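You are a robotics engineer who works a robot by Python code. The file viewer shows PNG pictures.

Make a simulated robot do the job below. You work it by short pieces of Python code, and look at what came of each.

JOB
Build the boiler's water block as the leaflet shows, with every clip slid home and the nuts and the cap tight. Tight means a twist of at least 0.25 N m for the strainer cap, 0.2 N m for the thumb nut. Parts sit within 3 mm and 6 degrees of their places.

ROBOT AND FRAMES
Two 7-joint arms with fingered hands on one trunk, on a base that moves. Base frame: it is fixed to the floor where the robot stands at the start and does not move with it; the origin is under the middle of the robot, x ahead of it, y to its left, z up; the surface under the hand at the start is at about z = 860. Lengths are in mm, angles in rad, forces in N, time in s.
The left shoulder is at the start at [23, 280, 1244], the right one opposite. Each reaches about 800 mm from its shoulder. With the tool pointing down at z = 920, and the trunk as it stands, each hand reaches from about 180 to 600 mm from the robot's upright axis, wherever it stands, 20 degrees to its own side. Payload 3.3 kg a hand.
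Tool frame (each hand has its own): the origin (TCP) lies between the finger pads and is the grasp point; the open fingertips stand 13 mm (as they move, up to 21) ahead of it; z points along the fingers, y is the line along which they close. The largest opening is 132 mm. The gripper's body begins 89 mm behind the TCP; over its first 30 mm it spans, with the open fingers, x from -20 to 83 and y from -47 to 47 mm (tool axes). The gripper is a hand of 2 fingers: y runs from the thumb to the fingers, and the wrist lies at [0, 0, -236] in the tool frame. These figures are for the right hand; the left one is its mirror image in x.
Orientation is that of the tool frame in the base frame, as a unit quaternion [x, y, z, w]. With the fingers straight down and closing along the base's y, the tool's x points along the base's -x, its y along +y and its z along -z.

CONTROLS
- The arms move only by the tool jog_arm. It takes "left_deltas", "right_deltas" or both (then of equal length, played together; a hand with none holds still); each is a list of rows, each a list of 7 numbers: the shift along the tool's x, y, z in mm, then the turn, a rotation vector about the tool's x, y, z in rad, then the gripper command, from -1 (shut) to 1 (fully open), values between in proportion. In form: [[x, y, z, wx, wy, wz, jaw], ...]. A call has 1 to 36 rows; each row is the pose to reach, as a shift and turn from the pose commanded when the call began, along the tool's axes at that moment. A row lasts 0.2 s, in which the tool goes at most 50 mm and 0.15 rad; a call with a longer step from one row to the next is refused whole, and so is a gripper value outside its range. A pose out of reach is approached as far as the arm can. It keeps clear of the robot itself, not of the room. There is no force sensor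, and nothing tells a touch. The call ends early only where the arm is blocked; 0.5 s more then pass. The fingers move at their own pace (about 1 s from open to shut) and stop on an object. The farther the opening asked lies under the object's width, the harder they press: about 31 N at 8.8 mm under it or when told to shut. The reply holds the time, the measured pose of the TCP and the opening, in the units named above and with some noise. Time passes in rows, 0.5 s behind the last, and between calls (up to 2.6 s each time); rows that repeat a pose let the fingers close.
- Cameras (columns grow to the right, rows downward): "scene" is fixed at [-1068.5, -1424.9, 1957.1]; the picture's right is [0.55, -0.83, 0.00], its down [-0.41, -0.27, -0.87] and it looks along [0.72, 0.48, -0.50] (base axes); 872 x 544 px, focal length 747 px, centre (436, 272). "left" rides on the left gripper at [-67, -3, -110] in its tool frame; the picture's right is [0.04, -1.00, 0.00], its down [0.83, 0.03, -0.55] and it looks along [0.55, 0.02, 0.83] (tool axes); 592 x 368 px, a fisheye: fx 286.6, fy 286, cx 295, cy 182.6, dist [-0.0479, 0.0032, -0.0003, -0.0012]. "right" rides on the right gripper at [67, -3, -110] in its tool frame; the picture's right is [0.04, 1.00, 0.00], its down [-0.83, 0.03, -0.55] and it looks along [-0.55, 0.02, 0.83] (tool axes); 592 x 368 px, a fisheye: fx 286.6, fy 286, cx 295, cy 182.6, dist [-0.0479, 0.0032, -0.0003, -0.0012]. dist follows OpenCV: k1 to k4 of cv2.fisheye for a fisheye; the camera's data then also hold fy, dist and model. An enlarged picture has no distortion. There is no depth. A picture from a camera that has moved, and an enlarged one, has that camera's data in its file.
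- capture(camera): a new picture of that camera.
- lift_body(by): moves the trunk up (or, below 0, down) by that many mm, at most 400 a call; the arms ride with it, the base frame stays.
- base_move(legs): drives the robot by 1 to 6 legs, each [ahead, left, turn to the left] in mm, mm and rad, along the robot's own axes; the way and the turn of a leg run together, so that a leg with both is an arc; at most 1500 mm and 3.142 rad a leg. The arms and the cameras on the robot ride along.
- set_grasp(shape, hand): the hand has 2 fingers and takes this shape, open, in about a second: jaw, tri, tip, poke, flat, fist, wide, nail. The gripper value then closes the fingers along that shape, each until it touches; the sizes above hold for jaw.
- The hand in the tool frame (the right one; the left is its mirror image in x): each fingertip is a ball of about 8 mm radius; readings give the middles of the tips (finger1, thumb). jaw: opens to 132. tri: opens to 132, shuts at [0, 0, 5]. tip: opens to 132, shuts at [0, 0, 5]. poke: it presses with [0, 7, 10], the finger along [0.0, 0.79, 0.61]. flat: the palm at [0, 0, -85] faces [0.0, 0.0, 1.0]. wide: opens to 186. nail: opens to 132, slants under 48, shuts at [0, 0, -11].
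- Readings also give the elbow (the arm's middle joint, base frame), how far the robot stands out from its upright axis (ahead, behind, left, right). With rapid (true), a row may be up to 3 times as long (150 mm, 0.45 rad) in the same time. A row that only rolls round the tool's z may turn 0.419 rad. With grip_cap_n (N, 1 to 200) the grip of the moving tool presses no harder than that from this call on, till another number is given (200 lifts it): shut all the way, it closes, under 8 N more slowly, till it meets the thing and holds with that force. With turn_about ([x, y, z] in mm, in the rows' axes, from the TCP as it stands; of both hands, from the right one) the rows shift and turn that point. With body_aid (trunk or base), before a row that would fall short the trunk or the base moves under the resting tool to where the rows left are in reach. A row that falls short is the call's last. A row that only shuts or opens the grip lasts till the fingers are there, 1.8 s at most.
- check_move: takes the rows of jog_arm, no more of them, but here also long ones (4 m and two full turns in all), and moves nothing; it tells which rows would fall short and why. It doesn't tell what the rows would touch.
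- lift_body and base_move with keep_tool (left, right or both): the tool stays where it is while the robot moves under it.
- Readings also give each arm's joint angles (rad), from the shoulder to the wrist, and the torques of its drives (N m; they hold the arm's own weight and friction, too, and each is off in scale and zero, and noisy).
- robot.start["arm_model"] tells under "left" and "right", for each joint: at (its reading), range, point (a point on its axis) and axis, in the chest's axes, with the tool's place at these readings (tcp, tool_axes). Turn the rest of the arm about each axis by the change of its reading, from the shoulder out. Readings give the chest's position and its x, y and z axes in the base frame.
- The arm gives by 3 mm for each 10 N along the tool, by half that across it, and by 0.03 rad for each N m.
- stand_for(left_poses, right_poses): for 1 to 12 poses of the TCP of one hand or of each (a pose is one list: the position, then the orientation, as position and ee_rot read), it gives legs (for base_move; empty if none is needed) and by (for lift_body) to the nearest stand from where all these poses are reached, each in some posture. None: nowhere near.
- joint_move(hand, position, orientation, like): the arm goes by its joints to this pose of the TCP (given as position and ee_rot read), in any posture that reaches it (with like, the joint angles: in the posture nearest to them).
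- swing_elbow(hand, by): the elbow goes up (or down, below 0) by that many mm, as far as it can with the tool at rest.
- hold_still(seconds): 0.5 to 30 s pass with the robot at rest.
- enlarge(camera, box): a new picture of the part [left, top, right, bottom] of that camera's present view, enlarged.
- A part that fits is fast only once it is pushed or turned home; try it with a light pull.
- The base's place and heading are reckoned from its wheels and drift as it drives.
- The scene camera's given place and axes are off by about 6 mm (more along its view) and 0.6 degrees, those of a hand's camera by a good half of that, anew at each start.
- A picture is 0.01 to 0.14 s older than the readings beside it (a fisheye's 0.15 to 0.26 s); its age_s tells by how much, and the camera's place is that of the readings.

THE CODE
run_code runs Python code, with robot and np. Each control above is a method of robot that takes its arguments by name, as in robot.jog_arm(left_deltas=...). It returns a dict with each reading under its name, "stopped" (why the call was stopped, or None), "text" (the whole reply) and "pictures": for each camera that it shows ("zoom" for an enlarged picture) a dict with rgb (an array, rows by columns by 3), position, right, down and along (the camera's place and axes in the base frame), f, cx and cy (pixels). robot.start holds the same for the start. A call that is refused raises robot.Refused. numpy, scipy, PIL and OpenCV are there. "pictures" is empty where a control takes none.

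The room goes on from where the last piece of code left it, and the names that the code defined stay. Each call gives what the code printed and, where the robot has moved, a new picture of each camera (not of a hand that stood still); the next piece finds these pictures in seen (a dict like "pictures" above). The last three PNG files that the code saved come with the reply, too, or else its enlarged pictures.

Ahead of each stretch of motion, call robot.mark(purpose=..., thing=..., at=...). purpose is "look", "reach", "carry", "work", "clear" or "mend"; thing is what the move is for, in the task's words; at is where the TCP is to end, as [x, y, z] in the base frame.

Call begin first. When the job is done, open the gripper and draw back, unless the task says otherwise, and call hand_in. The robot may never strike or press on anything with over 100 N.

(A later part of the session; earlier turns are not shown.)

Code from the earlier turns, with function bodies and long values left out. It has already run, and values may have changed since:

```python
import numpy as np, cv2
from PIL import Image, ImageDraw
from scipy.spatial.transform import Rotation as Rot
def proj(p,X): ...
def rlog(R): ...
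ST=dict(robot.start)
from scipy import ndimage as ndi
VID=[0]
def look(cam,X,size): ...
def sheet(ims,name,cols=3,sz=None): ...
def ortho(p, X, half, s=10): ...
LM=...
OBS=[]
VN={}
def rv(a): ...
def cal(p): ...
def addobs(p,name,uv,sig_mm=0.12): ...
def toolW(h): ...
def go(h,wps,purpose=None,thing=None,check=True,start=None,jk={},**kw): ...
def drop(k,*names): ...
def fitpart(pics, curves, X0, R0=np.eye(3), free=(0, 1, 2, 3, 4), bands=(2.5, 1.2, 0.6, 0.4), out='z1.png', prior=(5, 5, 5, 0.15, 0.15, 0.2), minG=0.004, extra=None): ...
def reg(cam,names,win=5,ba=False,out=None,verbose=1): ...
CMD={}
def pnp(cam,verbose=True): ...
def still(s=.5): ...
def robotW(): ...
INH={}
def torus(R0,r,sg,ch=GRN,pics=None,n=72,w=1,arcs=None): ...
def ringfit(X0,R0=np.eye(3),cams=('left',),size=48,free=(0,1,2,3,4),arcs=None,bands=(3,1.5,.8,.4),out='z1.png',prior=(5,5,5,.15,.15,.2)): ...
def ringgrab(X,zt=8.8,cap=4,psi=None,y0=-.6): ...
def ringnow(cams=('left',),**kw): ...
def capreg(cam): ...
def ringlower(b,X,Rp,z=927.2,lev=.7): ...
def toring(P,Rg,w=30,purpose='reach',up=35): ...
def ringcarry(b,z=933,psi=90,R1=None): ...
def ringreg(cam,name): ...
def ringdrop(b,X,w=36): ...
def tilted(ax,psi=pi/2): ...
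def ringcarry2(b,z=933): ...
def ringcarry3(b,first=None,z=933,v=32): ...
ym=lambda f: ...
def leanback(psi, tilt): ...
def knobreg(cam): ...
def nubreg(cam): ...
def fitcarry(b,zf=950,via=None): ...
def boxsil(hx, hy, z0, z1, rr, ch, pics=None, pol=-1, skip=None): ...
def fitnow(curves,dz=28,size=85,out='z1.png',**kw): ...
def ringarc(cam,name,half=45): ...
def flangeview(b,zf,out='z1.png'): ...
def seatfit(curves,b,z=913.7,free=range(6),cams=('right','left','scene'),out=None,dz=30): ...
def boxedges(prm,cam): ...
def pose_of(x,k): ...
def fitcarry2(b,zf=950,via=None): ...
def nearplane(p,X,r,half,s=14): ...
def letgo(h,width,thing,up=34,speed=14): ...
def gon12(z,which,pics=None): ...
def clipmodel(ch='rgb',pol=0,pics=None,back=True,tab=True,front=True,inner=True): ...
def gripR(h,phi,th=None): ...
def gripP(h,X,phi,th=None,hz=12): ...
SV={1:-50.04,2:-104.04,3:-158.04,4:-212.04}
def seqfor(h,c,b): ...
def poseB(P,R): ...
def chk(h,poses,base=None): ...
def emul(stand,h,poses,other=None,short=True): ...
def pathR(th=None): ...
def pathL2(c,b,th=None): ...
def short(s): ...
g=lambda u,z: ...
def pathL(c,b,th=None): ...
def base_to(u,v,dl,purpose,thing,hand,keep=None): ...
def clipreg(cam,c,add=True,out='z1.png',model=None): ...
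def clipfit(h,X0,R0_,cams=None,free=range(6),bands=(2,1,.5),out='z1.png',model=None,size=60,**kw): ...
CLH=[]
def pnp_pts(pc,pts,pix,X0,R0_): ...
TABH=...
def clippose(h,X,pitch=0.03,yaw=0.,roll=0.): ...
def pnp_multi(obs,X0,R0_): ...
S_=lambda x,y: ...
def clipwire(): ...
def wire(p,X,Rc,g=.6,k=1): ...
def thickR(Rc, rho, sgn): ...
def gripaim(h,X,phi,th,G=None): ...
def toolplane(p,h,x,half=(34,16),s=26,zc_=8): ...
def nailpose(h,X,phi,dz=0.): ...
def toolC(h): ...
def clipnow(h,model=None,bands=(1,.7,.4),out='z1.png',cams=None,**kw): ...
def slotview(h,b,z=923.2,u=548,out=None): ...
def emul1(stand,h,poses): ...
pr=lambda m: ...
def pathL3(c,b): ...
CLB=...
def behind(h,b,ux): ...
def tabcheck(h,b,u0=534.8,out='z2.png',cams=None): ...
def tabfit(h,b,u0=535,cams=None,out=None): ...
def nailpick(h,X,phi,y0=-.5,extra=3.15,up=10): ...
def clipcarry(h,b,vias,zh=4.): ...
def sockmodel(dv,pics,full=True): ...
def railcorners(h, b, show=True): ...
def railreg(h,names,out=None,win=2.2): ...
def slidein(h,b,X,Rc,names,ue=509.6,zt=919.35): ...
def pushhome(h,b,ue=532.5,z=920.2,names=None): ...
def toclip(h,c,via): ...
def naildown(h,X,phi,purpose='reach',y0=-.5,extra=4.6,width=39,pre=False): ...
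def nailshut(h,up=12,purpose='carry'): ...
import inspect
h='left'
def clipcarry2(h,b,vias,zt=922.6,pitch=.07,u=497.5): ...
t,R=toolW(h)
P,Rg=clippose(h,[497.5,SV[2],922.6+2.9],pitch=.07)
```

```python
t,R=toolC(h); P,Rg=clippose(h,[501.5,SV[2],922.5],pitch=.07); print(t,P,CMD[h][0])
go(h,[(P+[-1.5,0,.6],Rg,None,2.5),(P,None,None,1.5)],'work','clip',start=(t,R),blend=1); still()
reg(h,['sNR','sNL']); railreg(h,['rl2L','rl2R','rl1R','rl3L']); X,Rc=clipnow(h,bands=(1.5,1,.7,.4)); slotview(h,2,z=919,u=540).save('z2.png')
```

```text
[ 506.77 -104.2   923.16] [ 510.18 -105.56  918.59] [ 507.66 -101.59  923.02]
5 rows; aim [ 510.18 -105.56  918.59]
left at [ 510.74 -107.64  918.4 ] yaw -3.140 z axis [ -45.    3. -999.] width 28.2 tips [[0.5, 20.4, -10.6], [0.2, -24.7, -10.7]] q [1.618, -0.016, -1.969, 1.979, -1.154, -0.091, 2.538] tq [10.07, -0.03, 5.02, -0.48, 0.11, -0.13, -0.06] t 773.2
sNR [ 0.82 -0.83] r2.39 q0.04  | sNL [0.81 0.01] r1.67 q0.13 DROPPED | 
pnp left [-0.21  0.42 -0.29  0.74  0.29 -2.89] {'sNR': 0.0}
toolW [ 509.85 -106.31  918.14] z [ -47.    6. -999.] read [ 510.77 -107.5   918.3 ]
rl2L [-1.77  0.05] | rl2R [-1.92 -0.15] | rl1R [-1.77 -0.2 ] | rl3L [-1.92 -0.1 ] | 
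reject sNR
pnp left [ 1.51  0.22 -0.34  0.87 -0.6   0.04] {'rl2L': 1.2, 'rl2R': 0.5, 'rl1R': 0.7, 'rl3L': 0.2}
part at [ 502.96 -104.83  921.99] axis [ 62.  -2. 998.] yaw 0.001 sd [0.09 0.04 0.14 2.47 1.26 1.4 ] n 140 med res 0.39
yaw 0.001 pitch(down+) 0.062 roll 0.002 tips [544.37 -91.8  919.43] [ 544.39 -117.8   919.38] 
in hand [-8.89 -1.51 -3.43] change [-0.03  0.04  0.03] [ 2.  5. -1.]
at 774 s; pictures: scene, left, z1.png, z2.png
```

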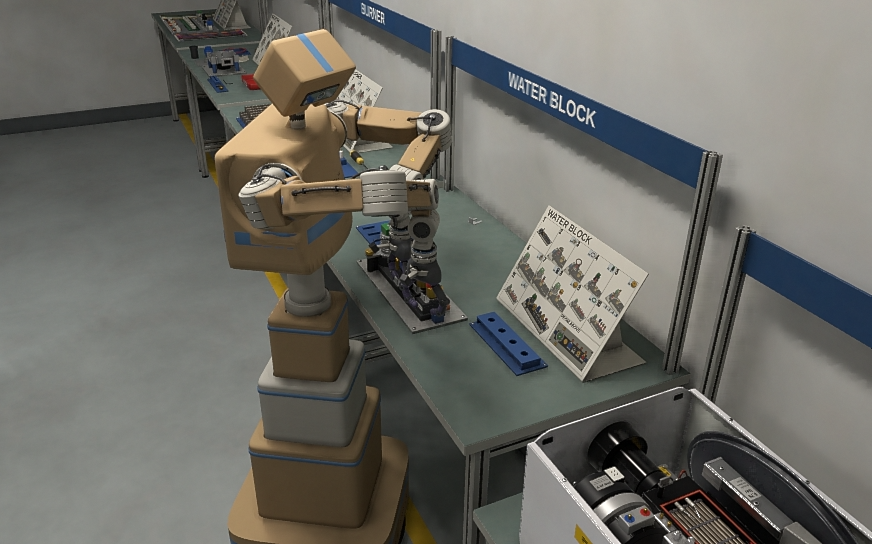

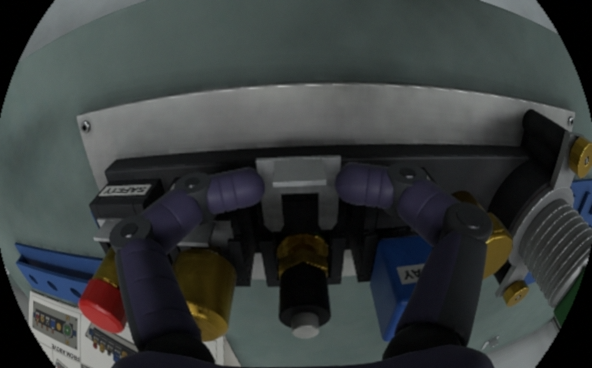

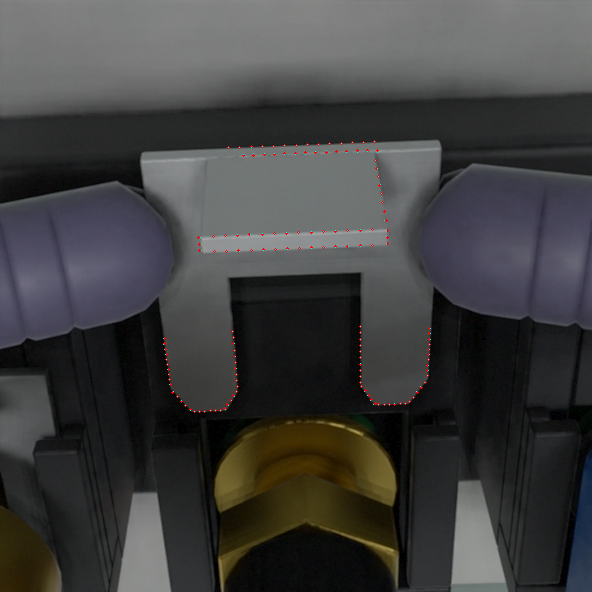

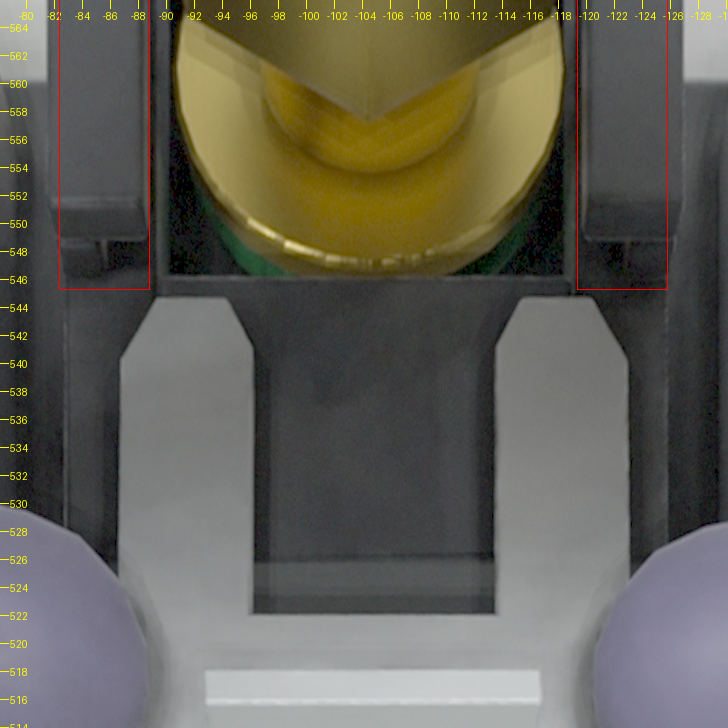

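```python
k=(h,VID[0])
for nm in ['rl2L','rl2R','rl1R','rl3L','sNR','sNL']:
    if any(o[0]==k and o[1]==nm for o in OBS): drop(k,nm)
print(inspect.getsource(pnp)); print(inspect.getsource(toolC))
reg(h,['sNR','sNL']); railreg(h,['rl2L','rl2R','rl1R','rl3L'],out='z3.png',win=1.0); X,Rc=clipnow(h,bands=(1.5,1,.7,.4)); slotview(h,2,z=919,u=540).save('z2.png')
```

```text
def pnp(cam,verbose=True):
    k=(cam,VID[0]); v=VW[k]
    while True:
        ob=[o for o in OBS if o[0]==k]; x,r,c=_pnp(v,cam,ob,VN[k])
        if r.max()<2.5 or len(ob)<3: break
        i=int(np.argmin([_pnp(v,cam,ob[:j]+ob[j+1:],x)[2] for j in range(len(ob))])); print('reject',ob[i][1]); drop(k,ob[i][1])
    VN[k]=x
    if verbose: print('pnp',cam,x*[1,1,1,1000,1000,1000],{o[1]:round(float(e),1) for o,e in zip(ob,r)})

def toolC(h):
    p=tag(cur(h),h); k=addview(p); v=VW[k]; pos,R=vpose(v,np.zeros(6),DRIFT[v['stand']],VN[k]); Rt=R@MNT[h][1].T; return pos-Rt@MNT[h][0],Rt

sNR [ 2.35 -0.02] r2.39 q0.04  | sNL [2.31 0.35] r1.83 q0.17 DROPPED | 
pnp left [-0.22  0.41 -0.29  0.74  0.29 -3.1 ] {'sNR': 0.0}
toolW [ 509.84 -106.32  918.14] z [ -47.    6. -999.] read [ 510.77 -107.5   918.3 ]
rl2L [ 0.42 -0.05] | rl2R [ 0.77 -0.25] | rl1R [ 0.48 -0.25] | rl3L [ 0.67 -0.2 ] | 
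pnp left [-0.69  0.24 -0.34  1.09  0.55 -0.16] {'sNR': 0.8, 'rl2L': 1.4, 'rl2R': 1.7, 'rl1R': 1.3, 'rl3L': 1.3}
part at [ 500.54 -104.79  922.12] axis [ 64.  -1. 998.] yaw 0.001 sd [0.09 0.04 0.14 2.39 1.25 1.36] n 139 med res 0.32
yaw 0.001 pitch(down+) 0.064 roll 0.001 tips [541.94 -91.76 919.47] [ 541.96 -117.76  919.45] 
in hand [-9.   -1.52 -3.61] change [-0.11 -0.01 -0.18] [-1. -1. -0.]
at 774 s; pictures: z3.png, z1.png, z2.png
```

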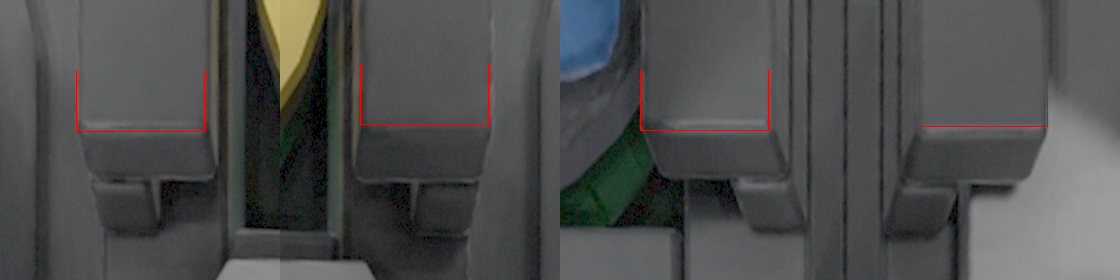

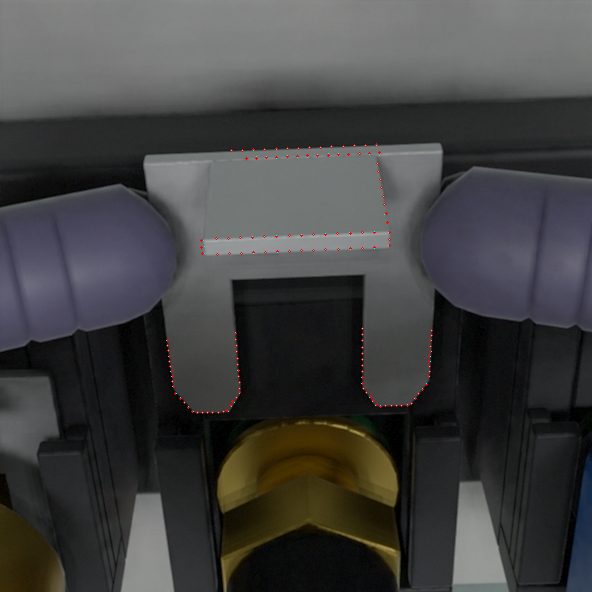

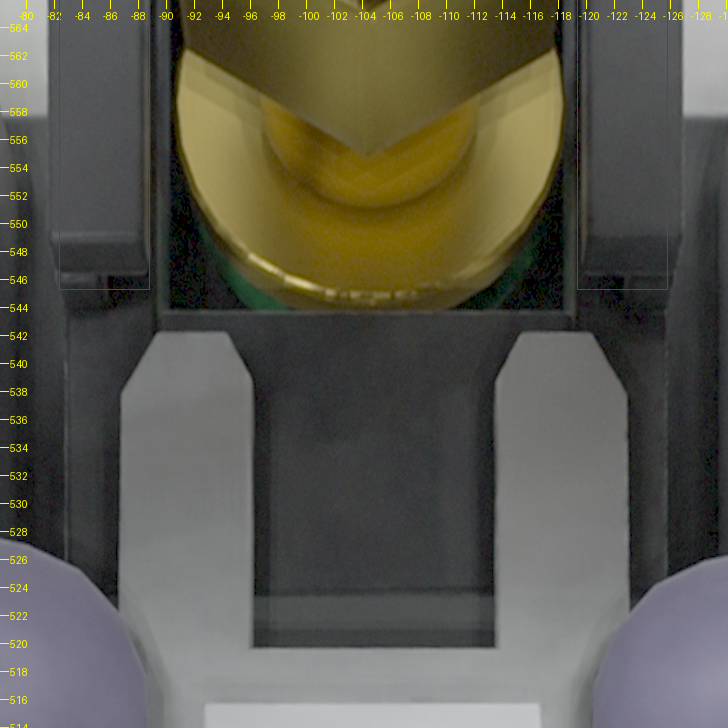

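```python
t,R=toolC(h)
go(h,[(t+[2,.55,0],None,None,1.5),(t+[9.8,.55,-.1],None,None,2.5)],'work','clip',start=(t,R),blend=0); still()
reg(h,['sNR','sNL']); railreg(h,['rl2L','rl2R','rl1R','rl3L'],win=1.2); X,Rc=clipnow(h,model=CLB,bands=(1.5,1,.7,.4)); slotview(h,2,z=919,u=540).save('z2.png')
```

```text
7 rows; aim [ 519.15 -105.73  917.98]
left at [ 519.52 -106.09  918.9 ] yaw 3.141 z axis [ -45.    5. -999.] width 27.6 tips [[0.4, 21.8, -10.1], [0.7, -22.9, -10.7]] q [1.621, 0.01, -1.972, 1.967, -1.147, -0.082, 2.498] tq [11.76, 1.08, 4.45, -1.49, -0.81, -0.5, -0.04] t 775.2
sNR [0.83 0.2 ] r2.38 q0.04  | sNL [1.08 0.22] r1.83 q0.18 DROPPED | 
pnp left [-0.15 -0.04  0.01 -0.05  0.13 -4.31] {'sNR': 0.0}
toolW [ 519.06 -107.15  917.76] z [ -50.    7. -999.] read [ 519.57 -106.54  918.7 ]
rl2L [ 1.17 -0.4 ] | rl2R [ 1.08 -0.55] | rl1R [ 1.27 -0.65] | rl3L [ 0.83 -0.55] | 
pnp left [-1.15 -0.12  0.09 -0.23  0.88  2.77] {'sNR': 0.2, 'rl2L': 1.1, 'rl2R': 0.8, 'rl1R': 0.9, 'rl3L': 0.2}
part at [ 507.98 -106.15  923.53] axis [106. -45. 993.] yaw 0.010 sd [ 0.53  0.09  0.49  6.7  17.33  4.05] n 59 med res 0.27
yaw 0.010 pitch(down+) 0.106 roll 0.046 tips [549.19 -92.76 919.74] [ 549.31 -118.73  918.56] 
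in hand [-10.29  -0.72  -5.22] change [-1.29  0.8  -1.61] [ 44. -39.  -6.]
at 776 s; pictures: scene, left, z1.png, z2.png
```

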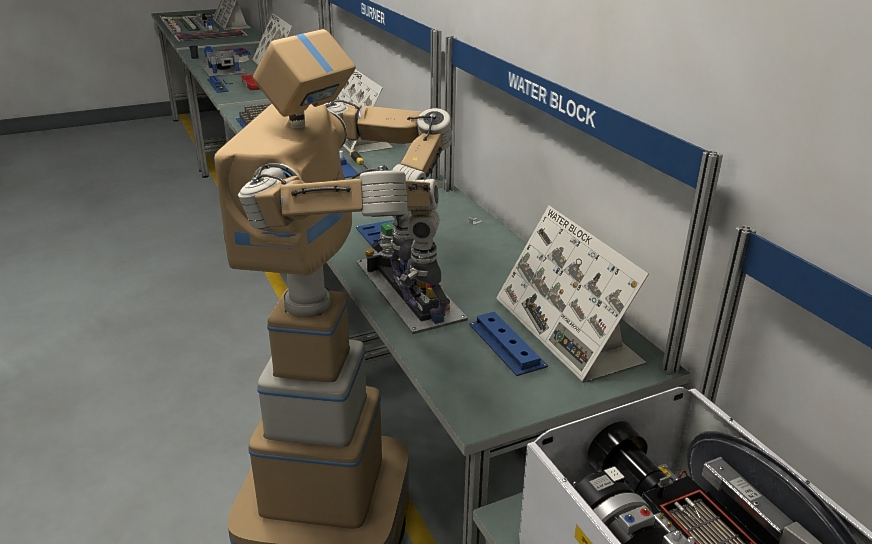

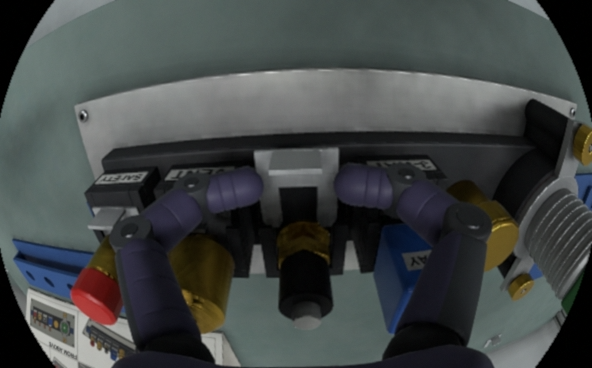

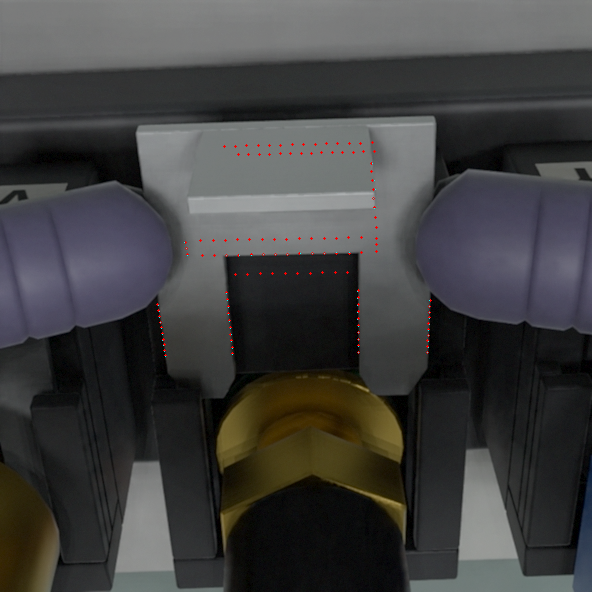

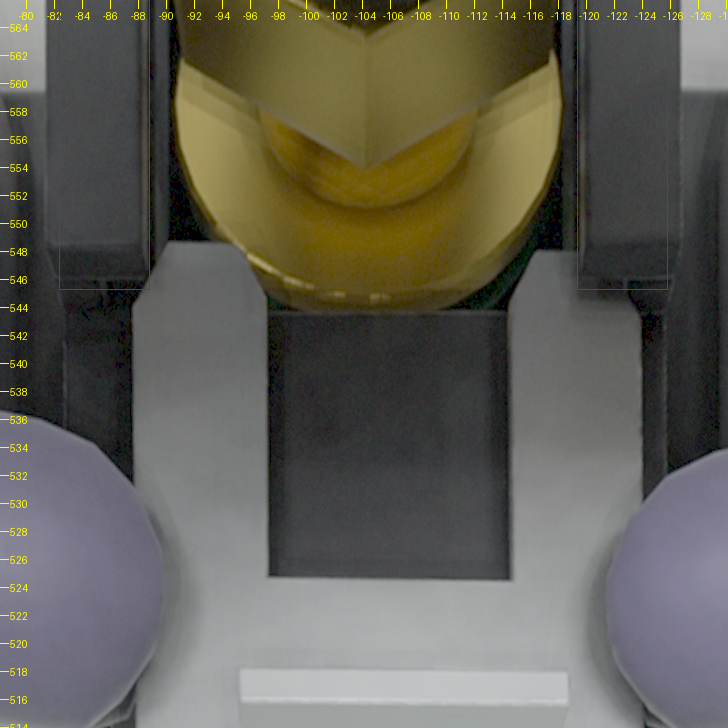

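```python
t,R=toolC(h); print(t,CMD[h][0], ST['left_joint torques'], ST['left_fingertips'])
p=look(h,[524,-105.5,923],70)
for X0 in ([505.5,-105.8,922.5],[506.3,-105.8,921.8]):
    X,Rc=fitpart([p],CLH+TABH,np.array(X0),Rot.from_euler('ZYX',[0,.07,0]).as_matrix(),free=range(6),bands=(2,1.5,1,.7,.4),out='z1.png')
    print(Rot.from_matrix(Rc).as_euler('ZYX'),X+Rc@[41.5,13,0],X+Rc@[41.5,-13,0],R.T@(X-t))
```

```text
[ 517.99 -106.82  917.79] [ 520.89 -102.4   918.38] [12.36, 0.66, 4.38, -1.2, -1.03, -0.49, 0.1] [[0.4, 21.8, -10.1], [0.3, -23.1, -11.0]]
part at [ 505.87 -106.18  920.46] axis [  6. -37. 999.] yaw 0.011 sd [0.08 0.04 0.14 2.84 1.34 1.36] n 133 med res 0.29
[0.01 0.01 0.04] [547.23 -92.75 920.72] [ 547.5  -118.73  919.75] [-12.25  -0.68  -2.04]
part at [ 505.86 -106.15  918.36] axis [-49. -35. 998.] yaw 0.010 sd [0.1  0.04 0.17 3.15 1.85 1.55] n 116 med res 0.46
[ 0.01 -0.05  0.03] [547.17 -92.76 920.84] [ 547.46 -118.75  919.95] [-12.14  -0.69   0.06]
at 776 s; pictures: z1.png
```

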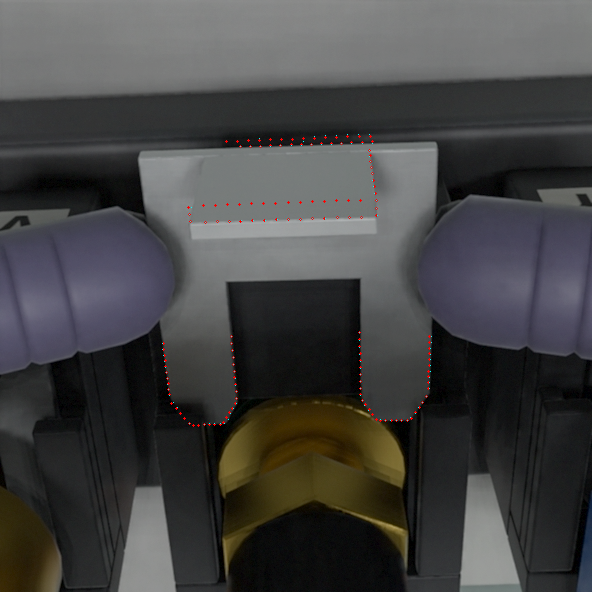

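```python
t,R=toolC(h)
X,Rc=fitpart([p],CLH+TABH,np.array([505.87,-106.18,920.46]),Rot.from_euler('ZYX',[0.011,.006,0.037]).as_matrix(),free=range(6),bands=(1,.7,.4),out='z3.png')
INH[h]=(R.T@(X-t),R.T@Rc)
P,Rg=clippose(h,[504.0,SV[2]+.1,921.1],pitch=.04,yaw=0.,roll=0.005); print(t,P,rlog(Rg@R.T))
go(h,[(P,Rg,None,1.2)],'mend','clip',start=(t,R),blend=0); still()
reg(h,['sNR','sNL']); railreg(h,['rl2L','rl2R','rl1R','rl3L'],win=1.4); X,Rc=clipnow(h,bands=(1.5,1,.7,.4)); slotview(h,2,z=919,u=540).save('z2.png')
```

```text
part at [ 505.86 -106.18  920.46] axis [  6. -37. 999.] yaw 0.011 sd [0.08 0.04 0.14 2.84 1.35 1.33] n 133 med res 0.27
[ 517.99 -106.82  917.79] [ 516.02 -104.79  918.04] [-0.03  0.03 -0.01]
4 rows; aim [ 516.02 -104.79  918.04]
left at [ 518.74 -106.    919.8 ] yaw 3.133 z axis [ -74.  -26. -997.] width 28.5 tips [[0.4, 21.8, -10.1], [-0.1, -23.0, -11.6]] q [1.614, 0.058, -1.969, 2.0, -1.117, -0.106, 2.466] tq [11.26, -0.08, 4.67, 0.2, -0.69, 0.15, 0.09] t 776.8
sNR [ 1.53 -0.97] r2.40 q0.04  | sNL [ 0.98 -0.49] r1.79 q0.13 DROPPED | 
pnp left [-0.32  0.5  -0.35  0.92  0.37 -6.59] {'sNR': 0.0}
toolW [ 518.55 -105.95  918.8 ] z [ -76.  -27. -997.] read [ 518.52 -106.03  919.8 ]
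rl2L [-1.12 -0.25] | rl2R [ 1.12 -0.55] | rl1R [-1.02 -0.65] | rl3L [ 0.98 -0.25] | 
reject sNR
reject rl2L
reject rl1R
pnp left [-1.96  0.68  0.27 -0.03  0.97 -0.76] {'rl2R': 0.8, 'rl3L': 0.8}
part at [ 504.99 -105.03  922.77] axis [ 38. -16. 999.] yaw -0.010 sd [0.08 0.04 0.14 2.81 1.33 1.34] n 136 med res 0.25
yaw -0.010 pitch(down+) 0.038 roll 0.016 tips [546.59 -92.44 921.38] [ 546.32 -118.44  920.96] 
in hand [-12.12  -0.29  -2.46] change [ 0.12  0.38 -0.42] [14. -7.  7.]
at 777 s; pictures: scene, z3.png, z1.png, z2.png
```

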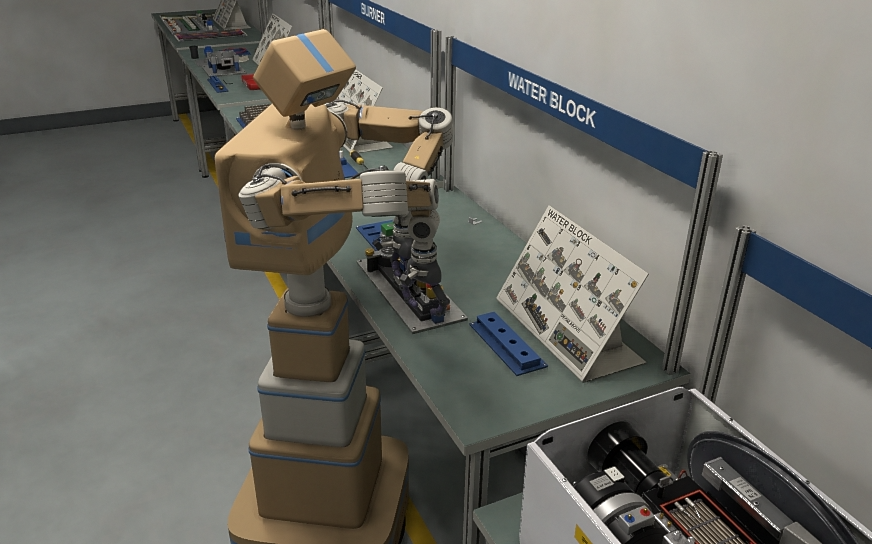

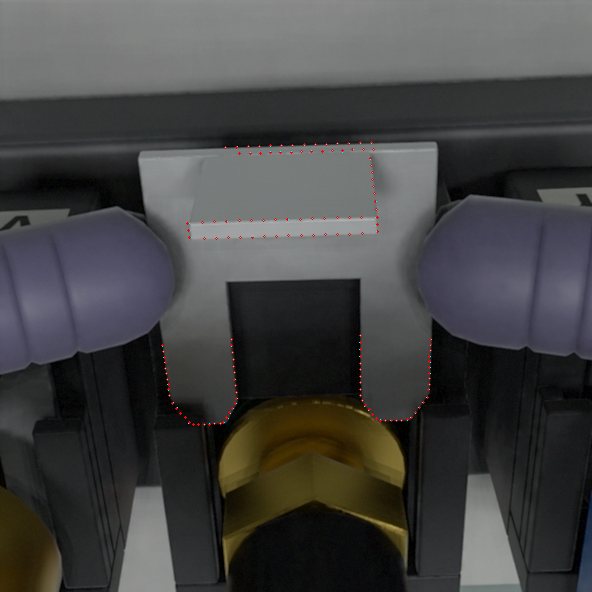

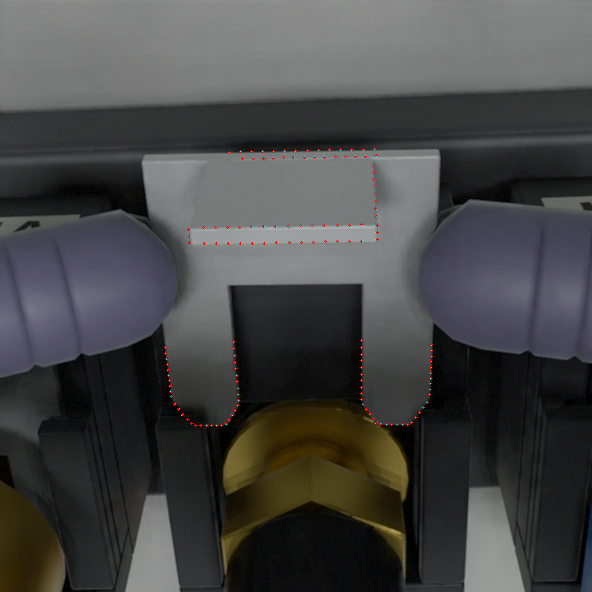

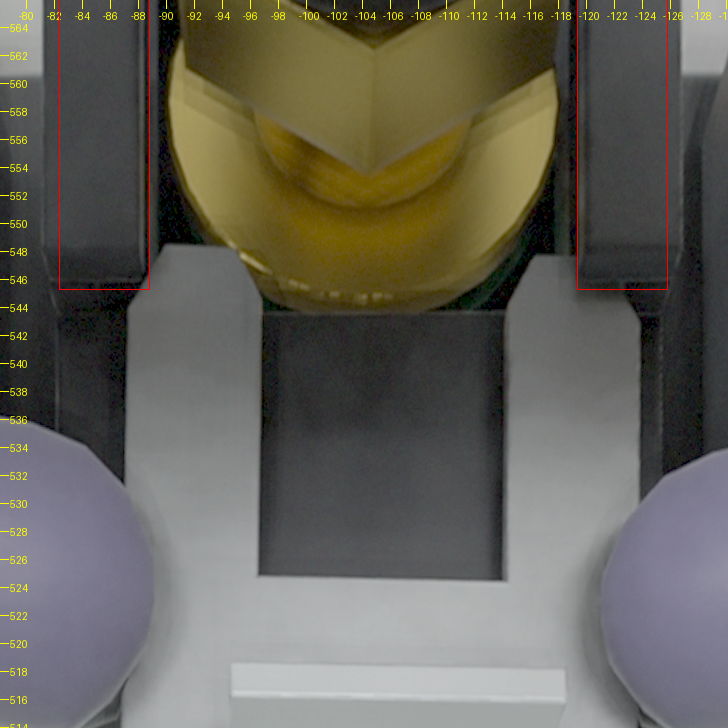

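```python
t,R=toolC(h)
go(h,[(t+[-1.3,0,-2.3],None,None,1.2)],'mend','clip',start=(t,R),blend=0); still()
def railreg2(h,names):
    reg(h,['sNR','sNL']); k=(h,VID[0])
    # shift the search so that only the top edge of the rails can be taken
    railreg(h,names,win=1.0)
reg(h,['sNR','sNL']); k=(h,VID[0]); VN[k][0]-=1.0; railreg(h,['rl2L','rl2R','rl1R','rl3L'],win=1.0,out='z3.png'); X,Rc=clipnow(h,bands=(1.5,1,.7,.4)); slotview(h,2,z=919,u=540).save('z2.png'); print(CMD[h][0])
```

```text
4 rows; aim [ 515.58 -105.54  917.1 ]
left at [ 517.67 -104.55  916.9 ] yaw 3.131 z axis [ -76.  -26. -997.] width 28.1 tips [[0.4, 21.8, -10.1], [0.6, -23.2, -10.9]] q [1.609, 0.056, -1.972, 1.997, -1.115, -0.112, 2.464] tq [10.15, 0.93, 4.29, -0.31, -0.7, 0.24, 0.02] t 778.3
sNR [0.75 0.13] r2.38 q0.04  | sNL [ 0.63 -1.02] r1.85 q0.09 DROPPED | 
pnp left [-0.13 -0.02 -0.   -0.02  0.11 -3.79] {'sNR': 0.0}
toolW [ 517.74 -106.03  916.42] z [ -77.  -27. -997.] read [ 517.67 -104.55  916.9 ]
rl2L [-0.33 -0.5 ] | rl2R [-0.38 -0.7 ] | rl1R [-0.23 -0.65] | rl3L [-0.48 -0.35] | 
pnp left [-0.94  0.16  0.19 -0.31  0.18  0.9 ] {'sNR': 0.2, 'rl2L': 0.7, 'rl2R': 1.6, 'rl1R': 0.4, 'rl3L': 1.1}
part at [ 505.49 -104.59  918.35] axis [-48. -11. 999.] yaw -0.029 sd [0.08 0.04 0.15 3.27 1.52 1.43] n 123 med res 0.31
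yaw -0.029 pitch(down+) -0.048 roll 0.012 tips [547.29 -92.79 920.49] [ 546.56 -118.78  920.16] 
in hand [-11.58  -0.86  -0.88] change [ 0.54 -0.57  1.58] [-3. 86. 23.]
[ 517.61 -100.36  916.32]
at 779 s; pictures: scene, z3.png, z1.png, z2.png
```

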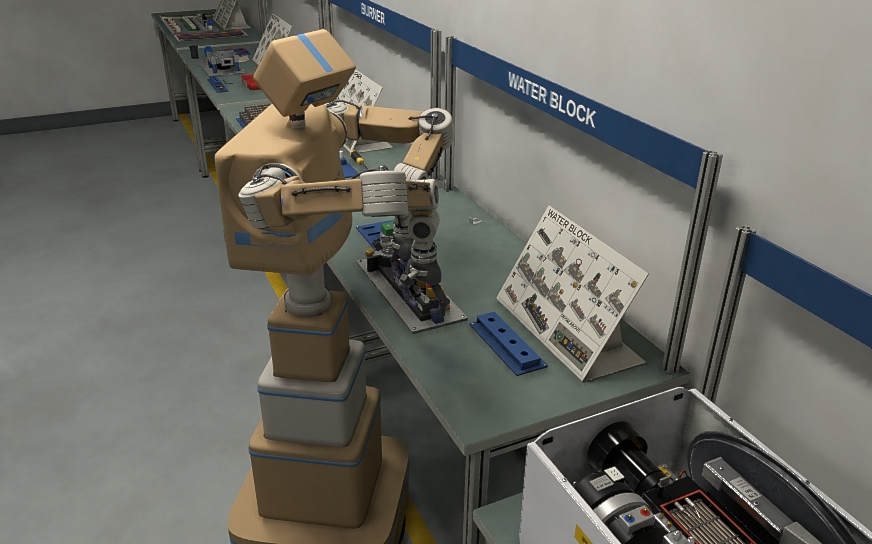

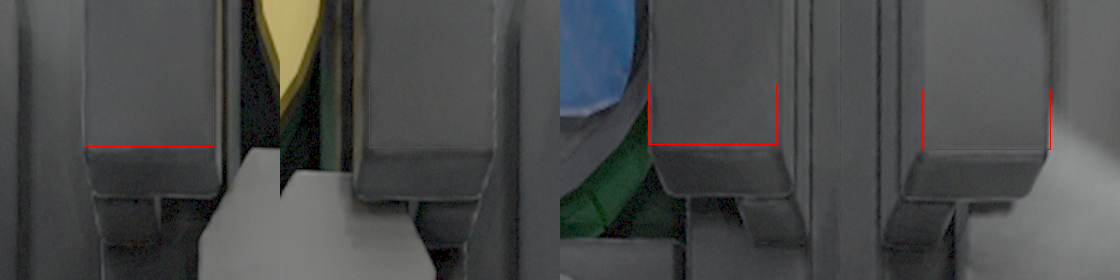

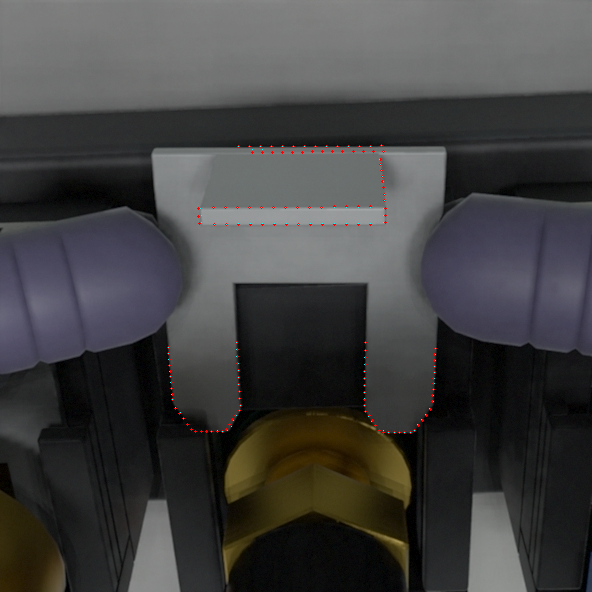

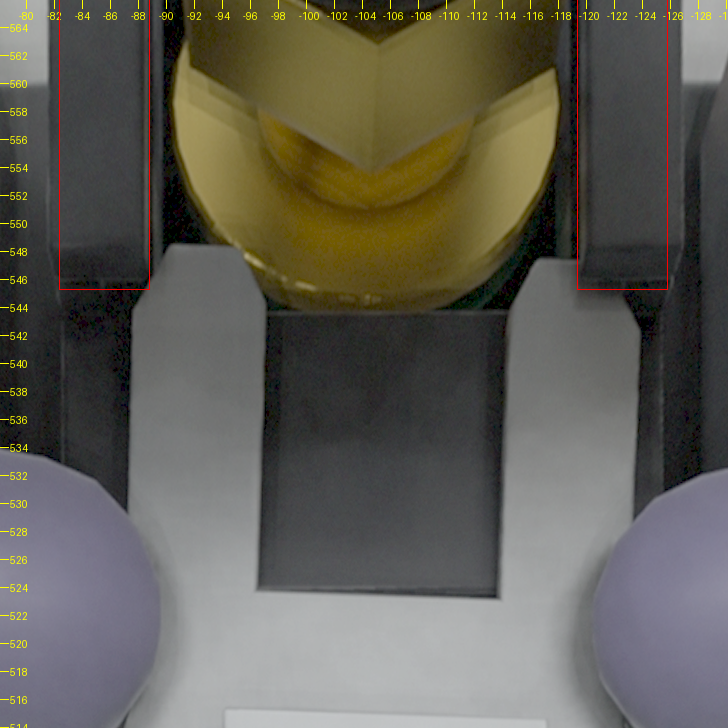

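```python
t,R=toolC(h)
go(h,[(t+[0,0,4.3],None,None,1.6),(t+[-5,0,4.3],None,None,2)],'mend','clip',start=(t,R),blend=0); still()
def regall(h,b,out=None):
    reg(h,['sNR','sNL']); k=(h,VID[0]); VN[k][0]-=0.9
    railreg(h,[n for n in ['rl%dL'%b,'rl%dR'%b,'rl%dR'%(b-1),'rl%dL'%(b+1)] if n in LM],win=1.1,out=out)
regall(h,2,'z3.png')
t,R=toolC(h); INH[h]=(np.array([-11.9,-.6,-2.9]),R.T@Rot.from_euler('ZYX',[-.02,.07,.015]).as_matrix())
X,Rc=clipnow(h,bands=(2.5,1.5,1,.7,.4)); slotview(h,2,z=919,u=540).save('z2.png'); print(CMD[h][0])
```

```text
8 rows; aim [ 511.96 -105.61  920.91]
left at [ 512.6  -104.27  921.6 ] yaw 3.134 z axis [ -74.  -26. -997.] width 28.1 tips [[0.3, 20.7, -11.5], [0.1, -24.5, -11.1]] q [1.613, 0.045, -1.96, 2.012, -1.127, -0.11, 2.492] tq [10.76, -0.72, 5.73, -0.66, 0.18, -0.08, 0.04] t 780.4
sNR [-0.35 -0.88] r2.38 q0.04  | sNL [-0.38 -1.49] r1.82 q0.10 DROPPED | 
pnp left [ 0.01  0.36 -0.23  0.63  0.06  2.59] {'sNR': 0.0}
toolW [ 512.17 -105.1   919.83] z [ -78.  -25. -997.] read [ 512.46 -104.24  921.5 ]
rl2L [ 1.27 -0.4 ] | rl2R [-0.73 -0.55] | rl1R [ 0.38 -0.55] | rl3L [-0.52  0.1 ] | 
reject rl2L
reject rl2R
pnp left [-1.62 -0.58  0.37  4.1  -1.22 11.73] {'sNR': 0.8, 'rl1R': 1.3, 'rl3L': 2.0}
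part at [ 499.56 -103.11  922.49] axis [ 55.  32. 998.] yaw -0.026 sd [0.1  0.04 0.18 2.71 1.64 1.53] n 114 med res 0.28
yaw -0.026 pitch(down+) 0.054 roll -0.033 tips [541.3  -91.19 919.82] [ 540.67 -117.17  920.68] 
in hand [-11.3   -1.98  -1.2 ] change [ 0.6  -1.38  1.7 ] [-48.  15.   7.]
[ 512.63 -100.38  920.63]
at 781 s; pictures: scene, left, z3.png, z1.png, z2.png
```

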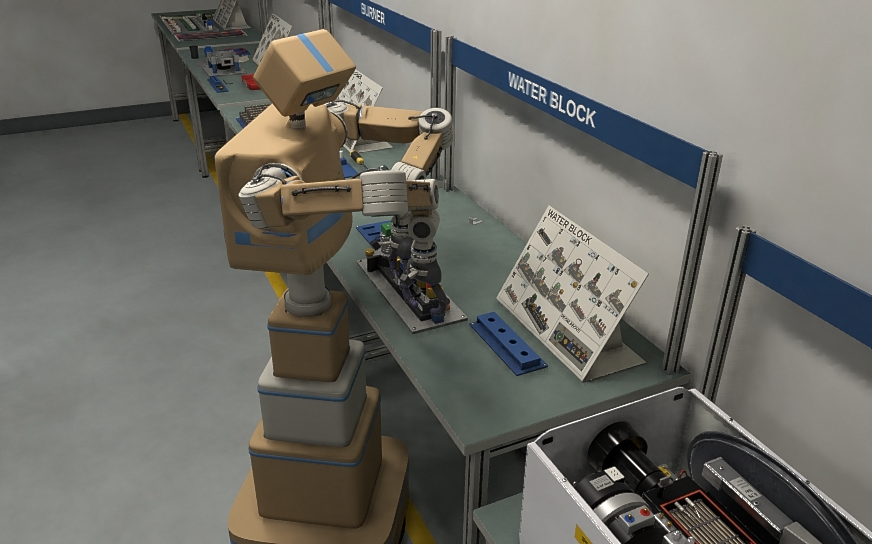

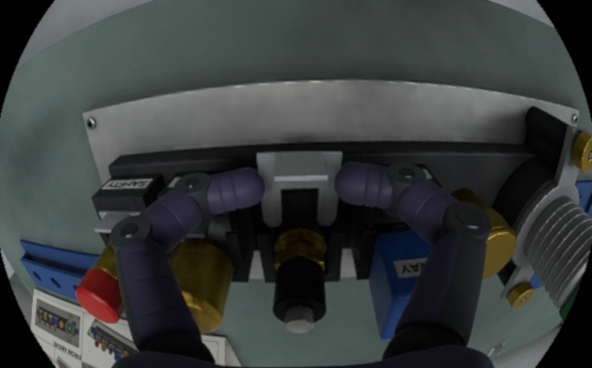

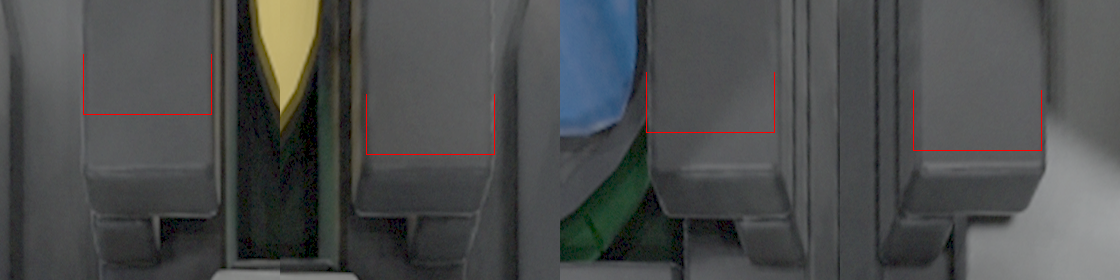

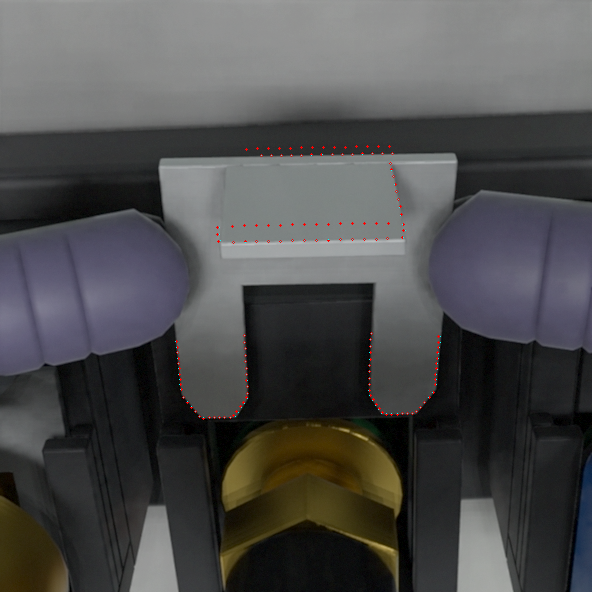

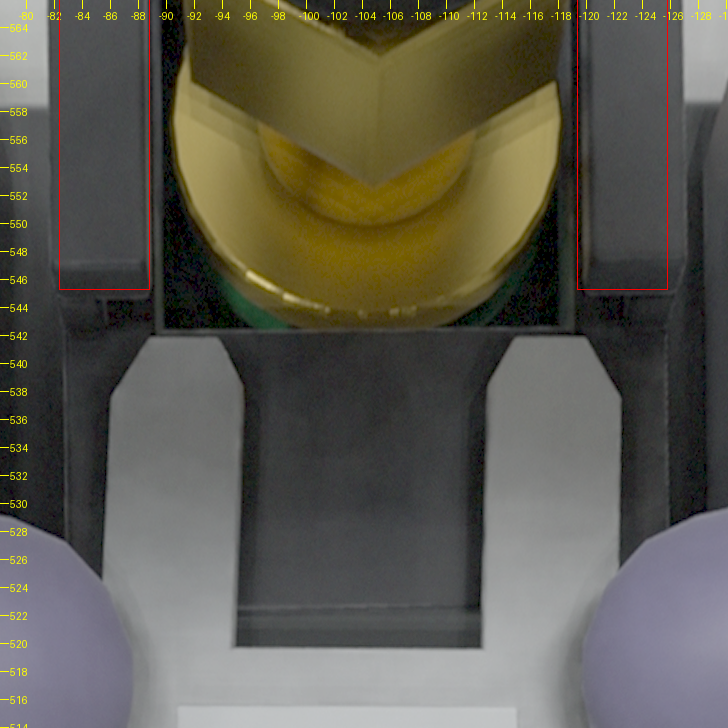

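```python
def railreg(h,names,out=None,win=2.6):
    ims=[]; k=(h,VID[0]); res=[]
    for nm in names:
        c=LM[nm]; p=look(h,c,22); pc=cal(p); S=20; I=ortho(pc,c,7,s=S); G=ndi.gaussian_filter(np.sqrt(I.astype(float).mean(2)/255),1.5); n=(I.shape[0]-1)/2; j=0.
        cp=np.array(pc['position']); gap=int(round(3.1*(c[0]-cp[0])/(cp[2]-c[2]+3.1)*S))
        for it in range(2):
            pr_=G[:,int(n+j-30):int(n+j+30)].mean(1); g=np.maximum(-np.gradient(pr_),1e-6); lo,hi=int(n-win*S),int(n+win*S)
            g2=ndi.maximum_filter1d(np.minimum(g,np.percentile(g[lo:hi+gap],97)),11)
            sc=np.array([g[a]*g2[a+gap] for a in range(lo,hi)]); i=lo+sc.argmax()
            row=G[max(0,i-70):i-20].mean(0); gg=np.abs(np.gradient(row)); gg=np.minimum(gg,np.percentile(gg,97)); gg=ndi.gaussian_filter1d(gg,2); offs=np.arange(-40,41)
            sc_=np.array([np.sqrt(gg[int(n+o-63.5)]*gg[int(n+o+64.5)]) for o in offs]); j=offs[sc_.argmax()]
        X=c+[(n-i)/S+.2,-j/S,0]; res.append((p,nm,proj(pc,X))); print(nm,(X-c)[:2].round(2),gap,end=' | ')
        im=Image.fromarray((255*(I/255.)**.45).astype(np.uint8)); d=ImageDraw.Draw(im); y=i-4; d.line([n+j-64,y,n+j+64,y],fill=(255,0,0),width=2); d.line([n+j-64,y,n+j-64,y-60],fill=(255,0,0),width=2); d.line([n+j+64,y,n+j+64,y-60],fill=(255,0,0),width=2); ims.append(im)
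    for p,nm,px in res:
        if any(o[0]==k and o[1]==nm for o in OBS): drop(k,nm)
        addobs(p,nm,px)
    print(); pnp(h)
    if out: sheet(ims,out,6)
def regall(h,b,out=None):
    k=(h,VID[0])
    for o in [o for o in OBS if o[0]==k]: drop(k,o[1])
    if k in VN: VN[k]=np.zeros(6)
    reg(h,['sNR','sNL'])
    railreg(h,[n for n in ['rl%dL'%b,'rl%dR'%b,'rl%dR'%(b-1),'rl%dL'%(b+1)] if n in LM],out=out)
regall(h,2,'z3.png')
t,R=toolC(h); INH[h]=(np.array([-11.4,-1.9,-3.3]),R.T@Rot.from_euler('ZYX',[-.02,.11,-.03]).as_matrix())
X,Rc=clipnow(h,bands=(1.5,1,.7,.4)); slotview(h,2,z=919,u=540).save('z2.png'); print(CMD[h][0],toolC(h)[0])
```

```text
sNR [-0.34 -0.88] r2.38 q0.04  | sNL [-0.35 -1.54] r1.77 q0.11 DROPPED | 
pnp left [ 0.01  0.36 -0.23  0.63  0.06  2.58] {'sNR': 0.0}
toolW [ 512.17 -105.1   919.83] z [ -78.  -25. -997.] read [ 512.46 -104.24  921.5 ]
rl2L [-0.33 -0.45] 50 | rl2R [-0.27 -0.6 ] 50 | rl1R [-0.38 -0.6 ] 50 | rl3L [-0.27 -0.15] 50 | 
pnp left [-0.05  0.93  0.17  0.21 -0.26  1.93] {'sNR': 0.1, 'rl2L': 0.6, 'rl2R': 1.8, 'rl1R': 0.3, 'rl3L': 1.3}
part at [ 501.29 -102.36  923.99] axis [103.  34. 994.] yaw -0.039 sd [0.08 0.04 0.15 2.49 1.24 1.43] n 139 med res 0.27
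yaw -0.039 pitch(down+) 0.102 roll -0.038 tips [543.   -91.   919.29] [ 542.08 -116.97  920.28] 
in hand [-11.13  -2.07  -2.96] change [ 0.27 -0.17  0.34] [-7.  8. 19.]
[ 512.63 -100.38  920.63] [ 512.14 -104.61  920.24]
at 781 s; pictures: z3.png, z1.png, z2.png
```

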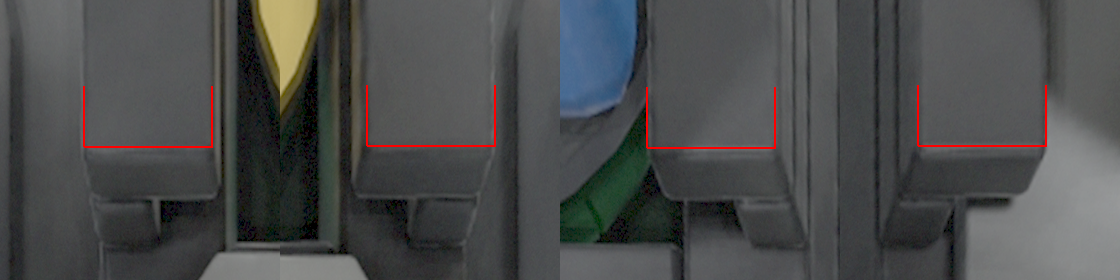

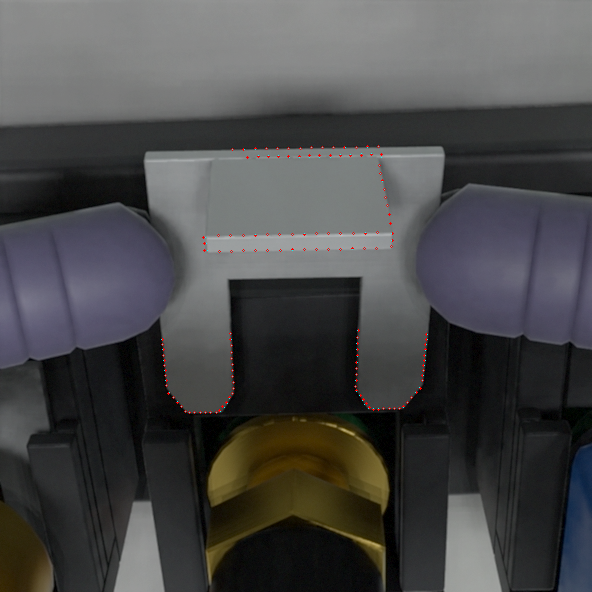

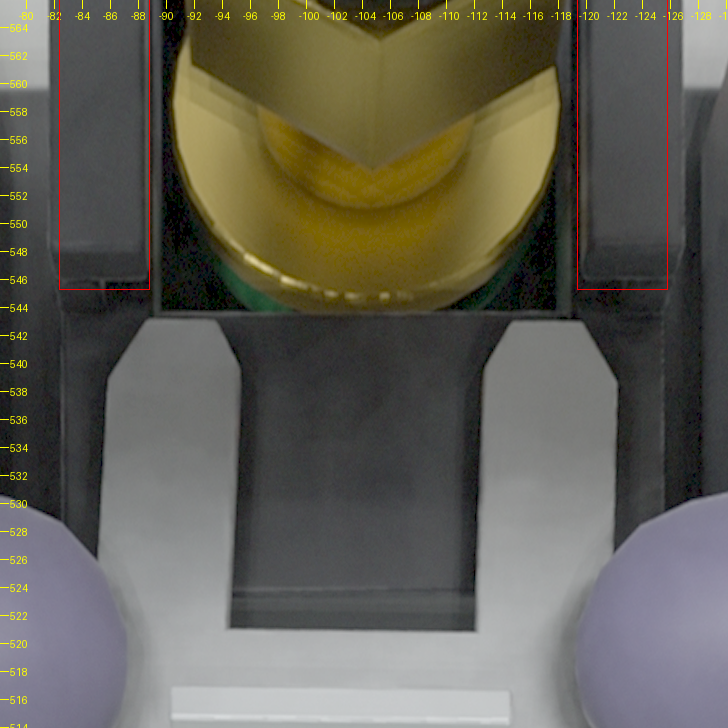

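```python
t,R=toolC(h)
Rn=Rot.from_euler('ZYX',[-.004,.102,-.012]).as_matrix(); Rg=Rn@INH[h][1].T
Xn=np.array([502.0,SV[2]+.2,922.4]); P=Xn-Rg@INH[h][0]; print(t,P,rlog(Rg@R.T))
go(h,[(P,Rg,None,1.2)],'mend','clip',start=(t,R),blend=0); still()
regall(h,2); X,Rc=clipnow(h,bands=(1.5,1,.7,.4)); slotview(h,2,z=919,u=540).save('z2.png'); print(CMD[h][0],toolC(h)[0])
```

```text
[ 512.14 -104.61  920.24] [ 512.92 -105.64  918.59] [ 0.03 -0.    0.03]
3 rows; aim [ 512.92 -105.64  918.59]
left at [ 512.51 -104.69  921.3 ] yaw -3.117 z axis [ -80.   -6. -997.] width 28.1 tips [[0.3, 20.7, -11.5], [0.1, -24.5, -11.1]] q [1.611, 0.035, -1.957, 1.986, -1.138, -0.082, 2.513] tq [11.07, -0.71, 5.85, -0.17, 0.09, 0.04, 0.02] t 781.7
sNR [-0.47 -0.09] r2.40 q0.04  | sNL [-0.8   0.95] r1.79 q0.12 DROPPED | 
pnp left [ 0.08  0.01  0.    0.01 -0.08  2.42] {'sNR': 0.0}
toolW [ 511.96 -104.21  920.51] z [ -82.   -7. -997.] read [ 512.54 -104.55  921.2 ]
rl2L [0.23 1.05] 49 | rl2R [-2.12  0.85] 49 | rl1R [0.17 1.  ] 49 | rl3L [0.38 0.7 ] 49 | 
reject rl2R
pnp left [ 0.23 -1.01 -0.61  1.49 -0.57  1.96] {'sNR': 0.2, 'rl2L': 0.5, 'rl1R': 0.5, 'rl3L': 0.3}
part at [ 501.24 -103.21  923.87] axis [102.  16. 995.] yaw -0.005 sd [0.08 0.04 0.15 2.45 1.22 1.42] n 141 med res 0.31
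yaw -0.005 pitch(down+) 0.102 roll -0.017 tips [542.56 -90.41 919.41] [ 542.48 -116.4   919.84] 
in hand [-11.17  -2.12  -3.05] change [-0.04 -0.05 -0.09] [-2.  4. -1.]
[ 513.4  -101.4   918.99] [ 512.17 -105.09  919.93]
at 782 s; pictures: scene, z1.png, z2.png
```

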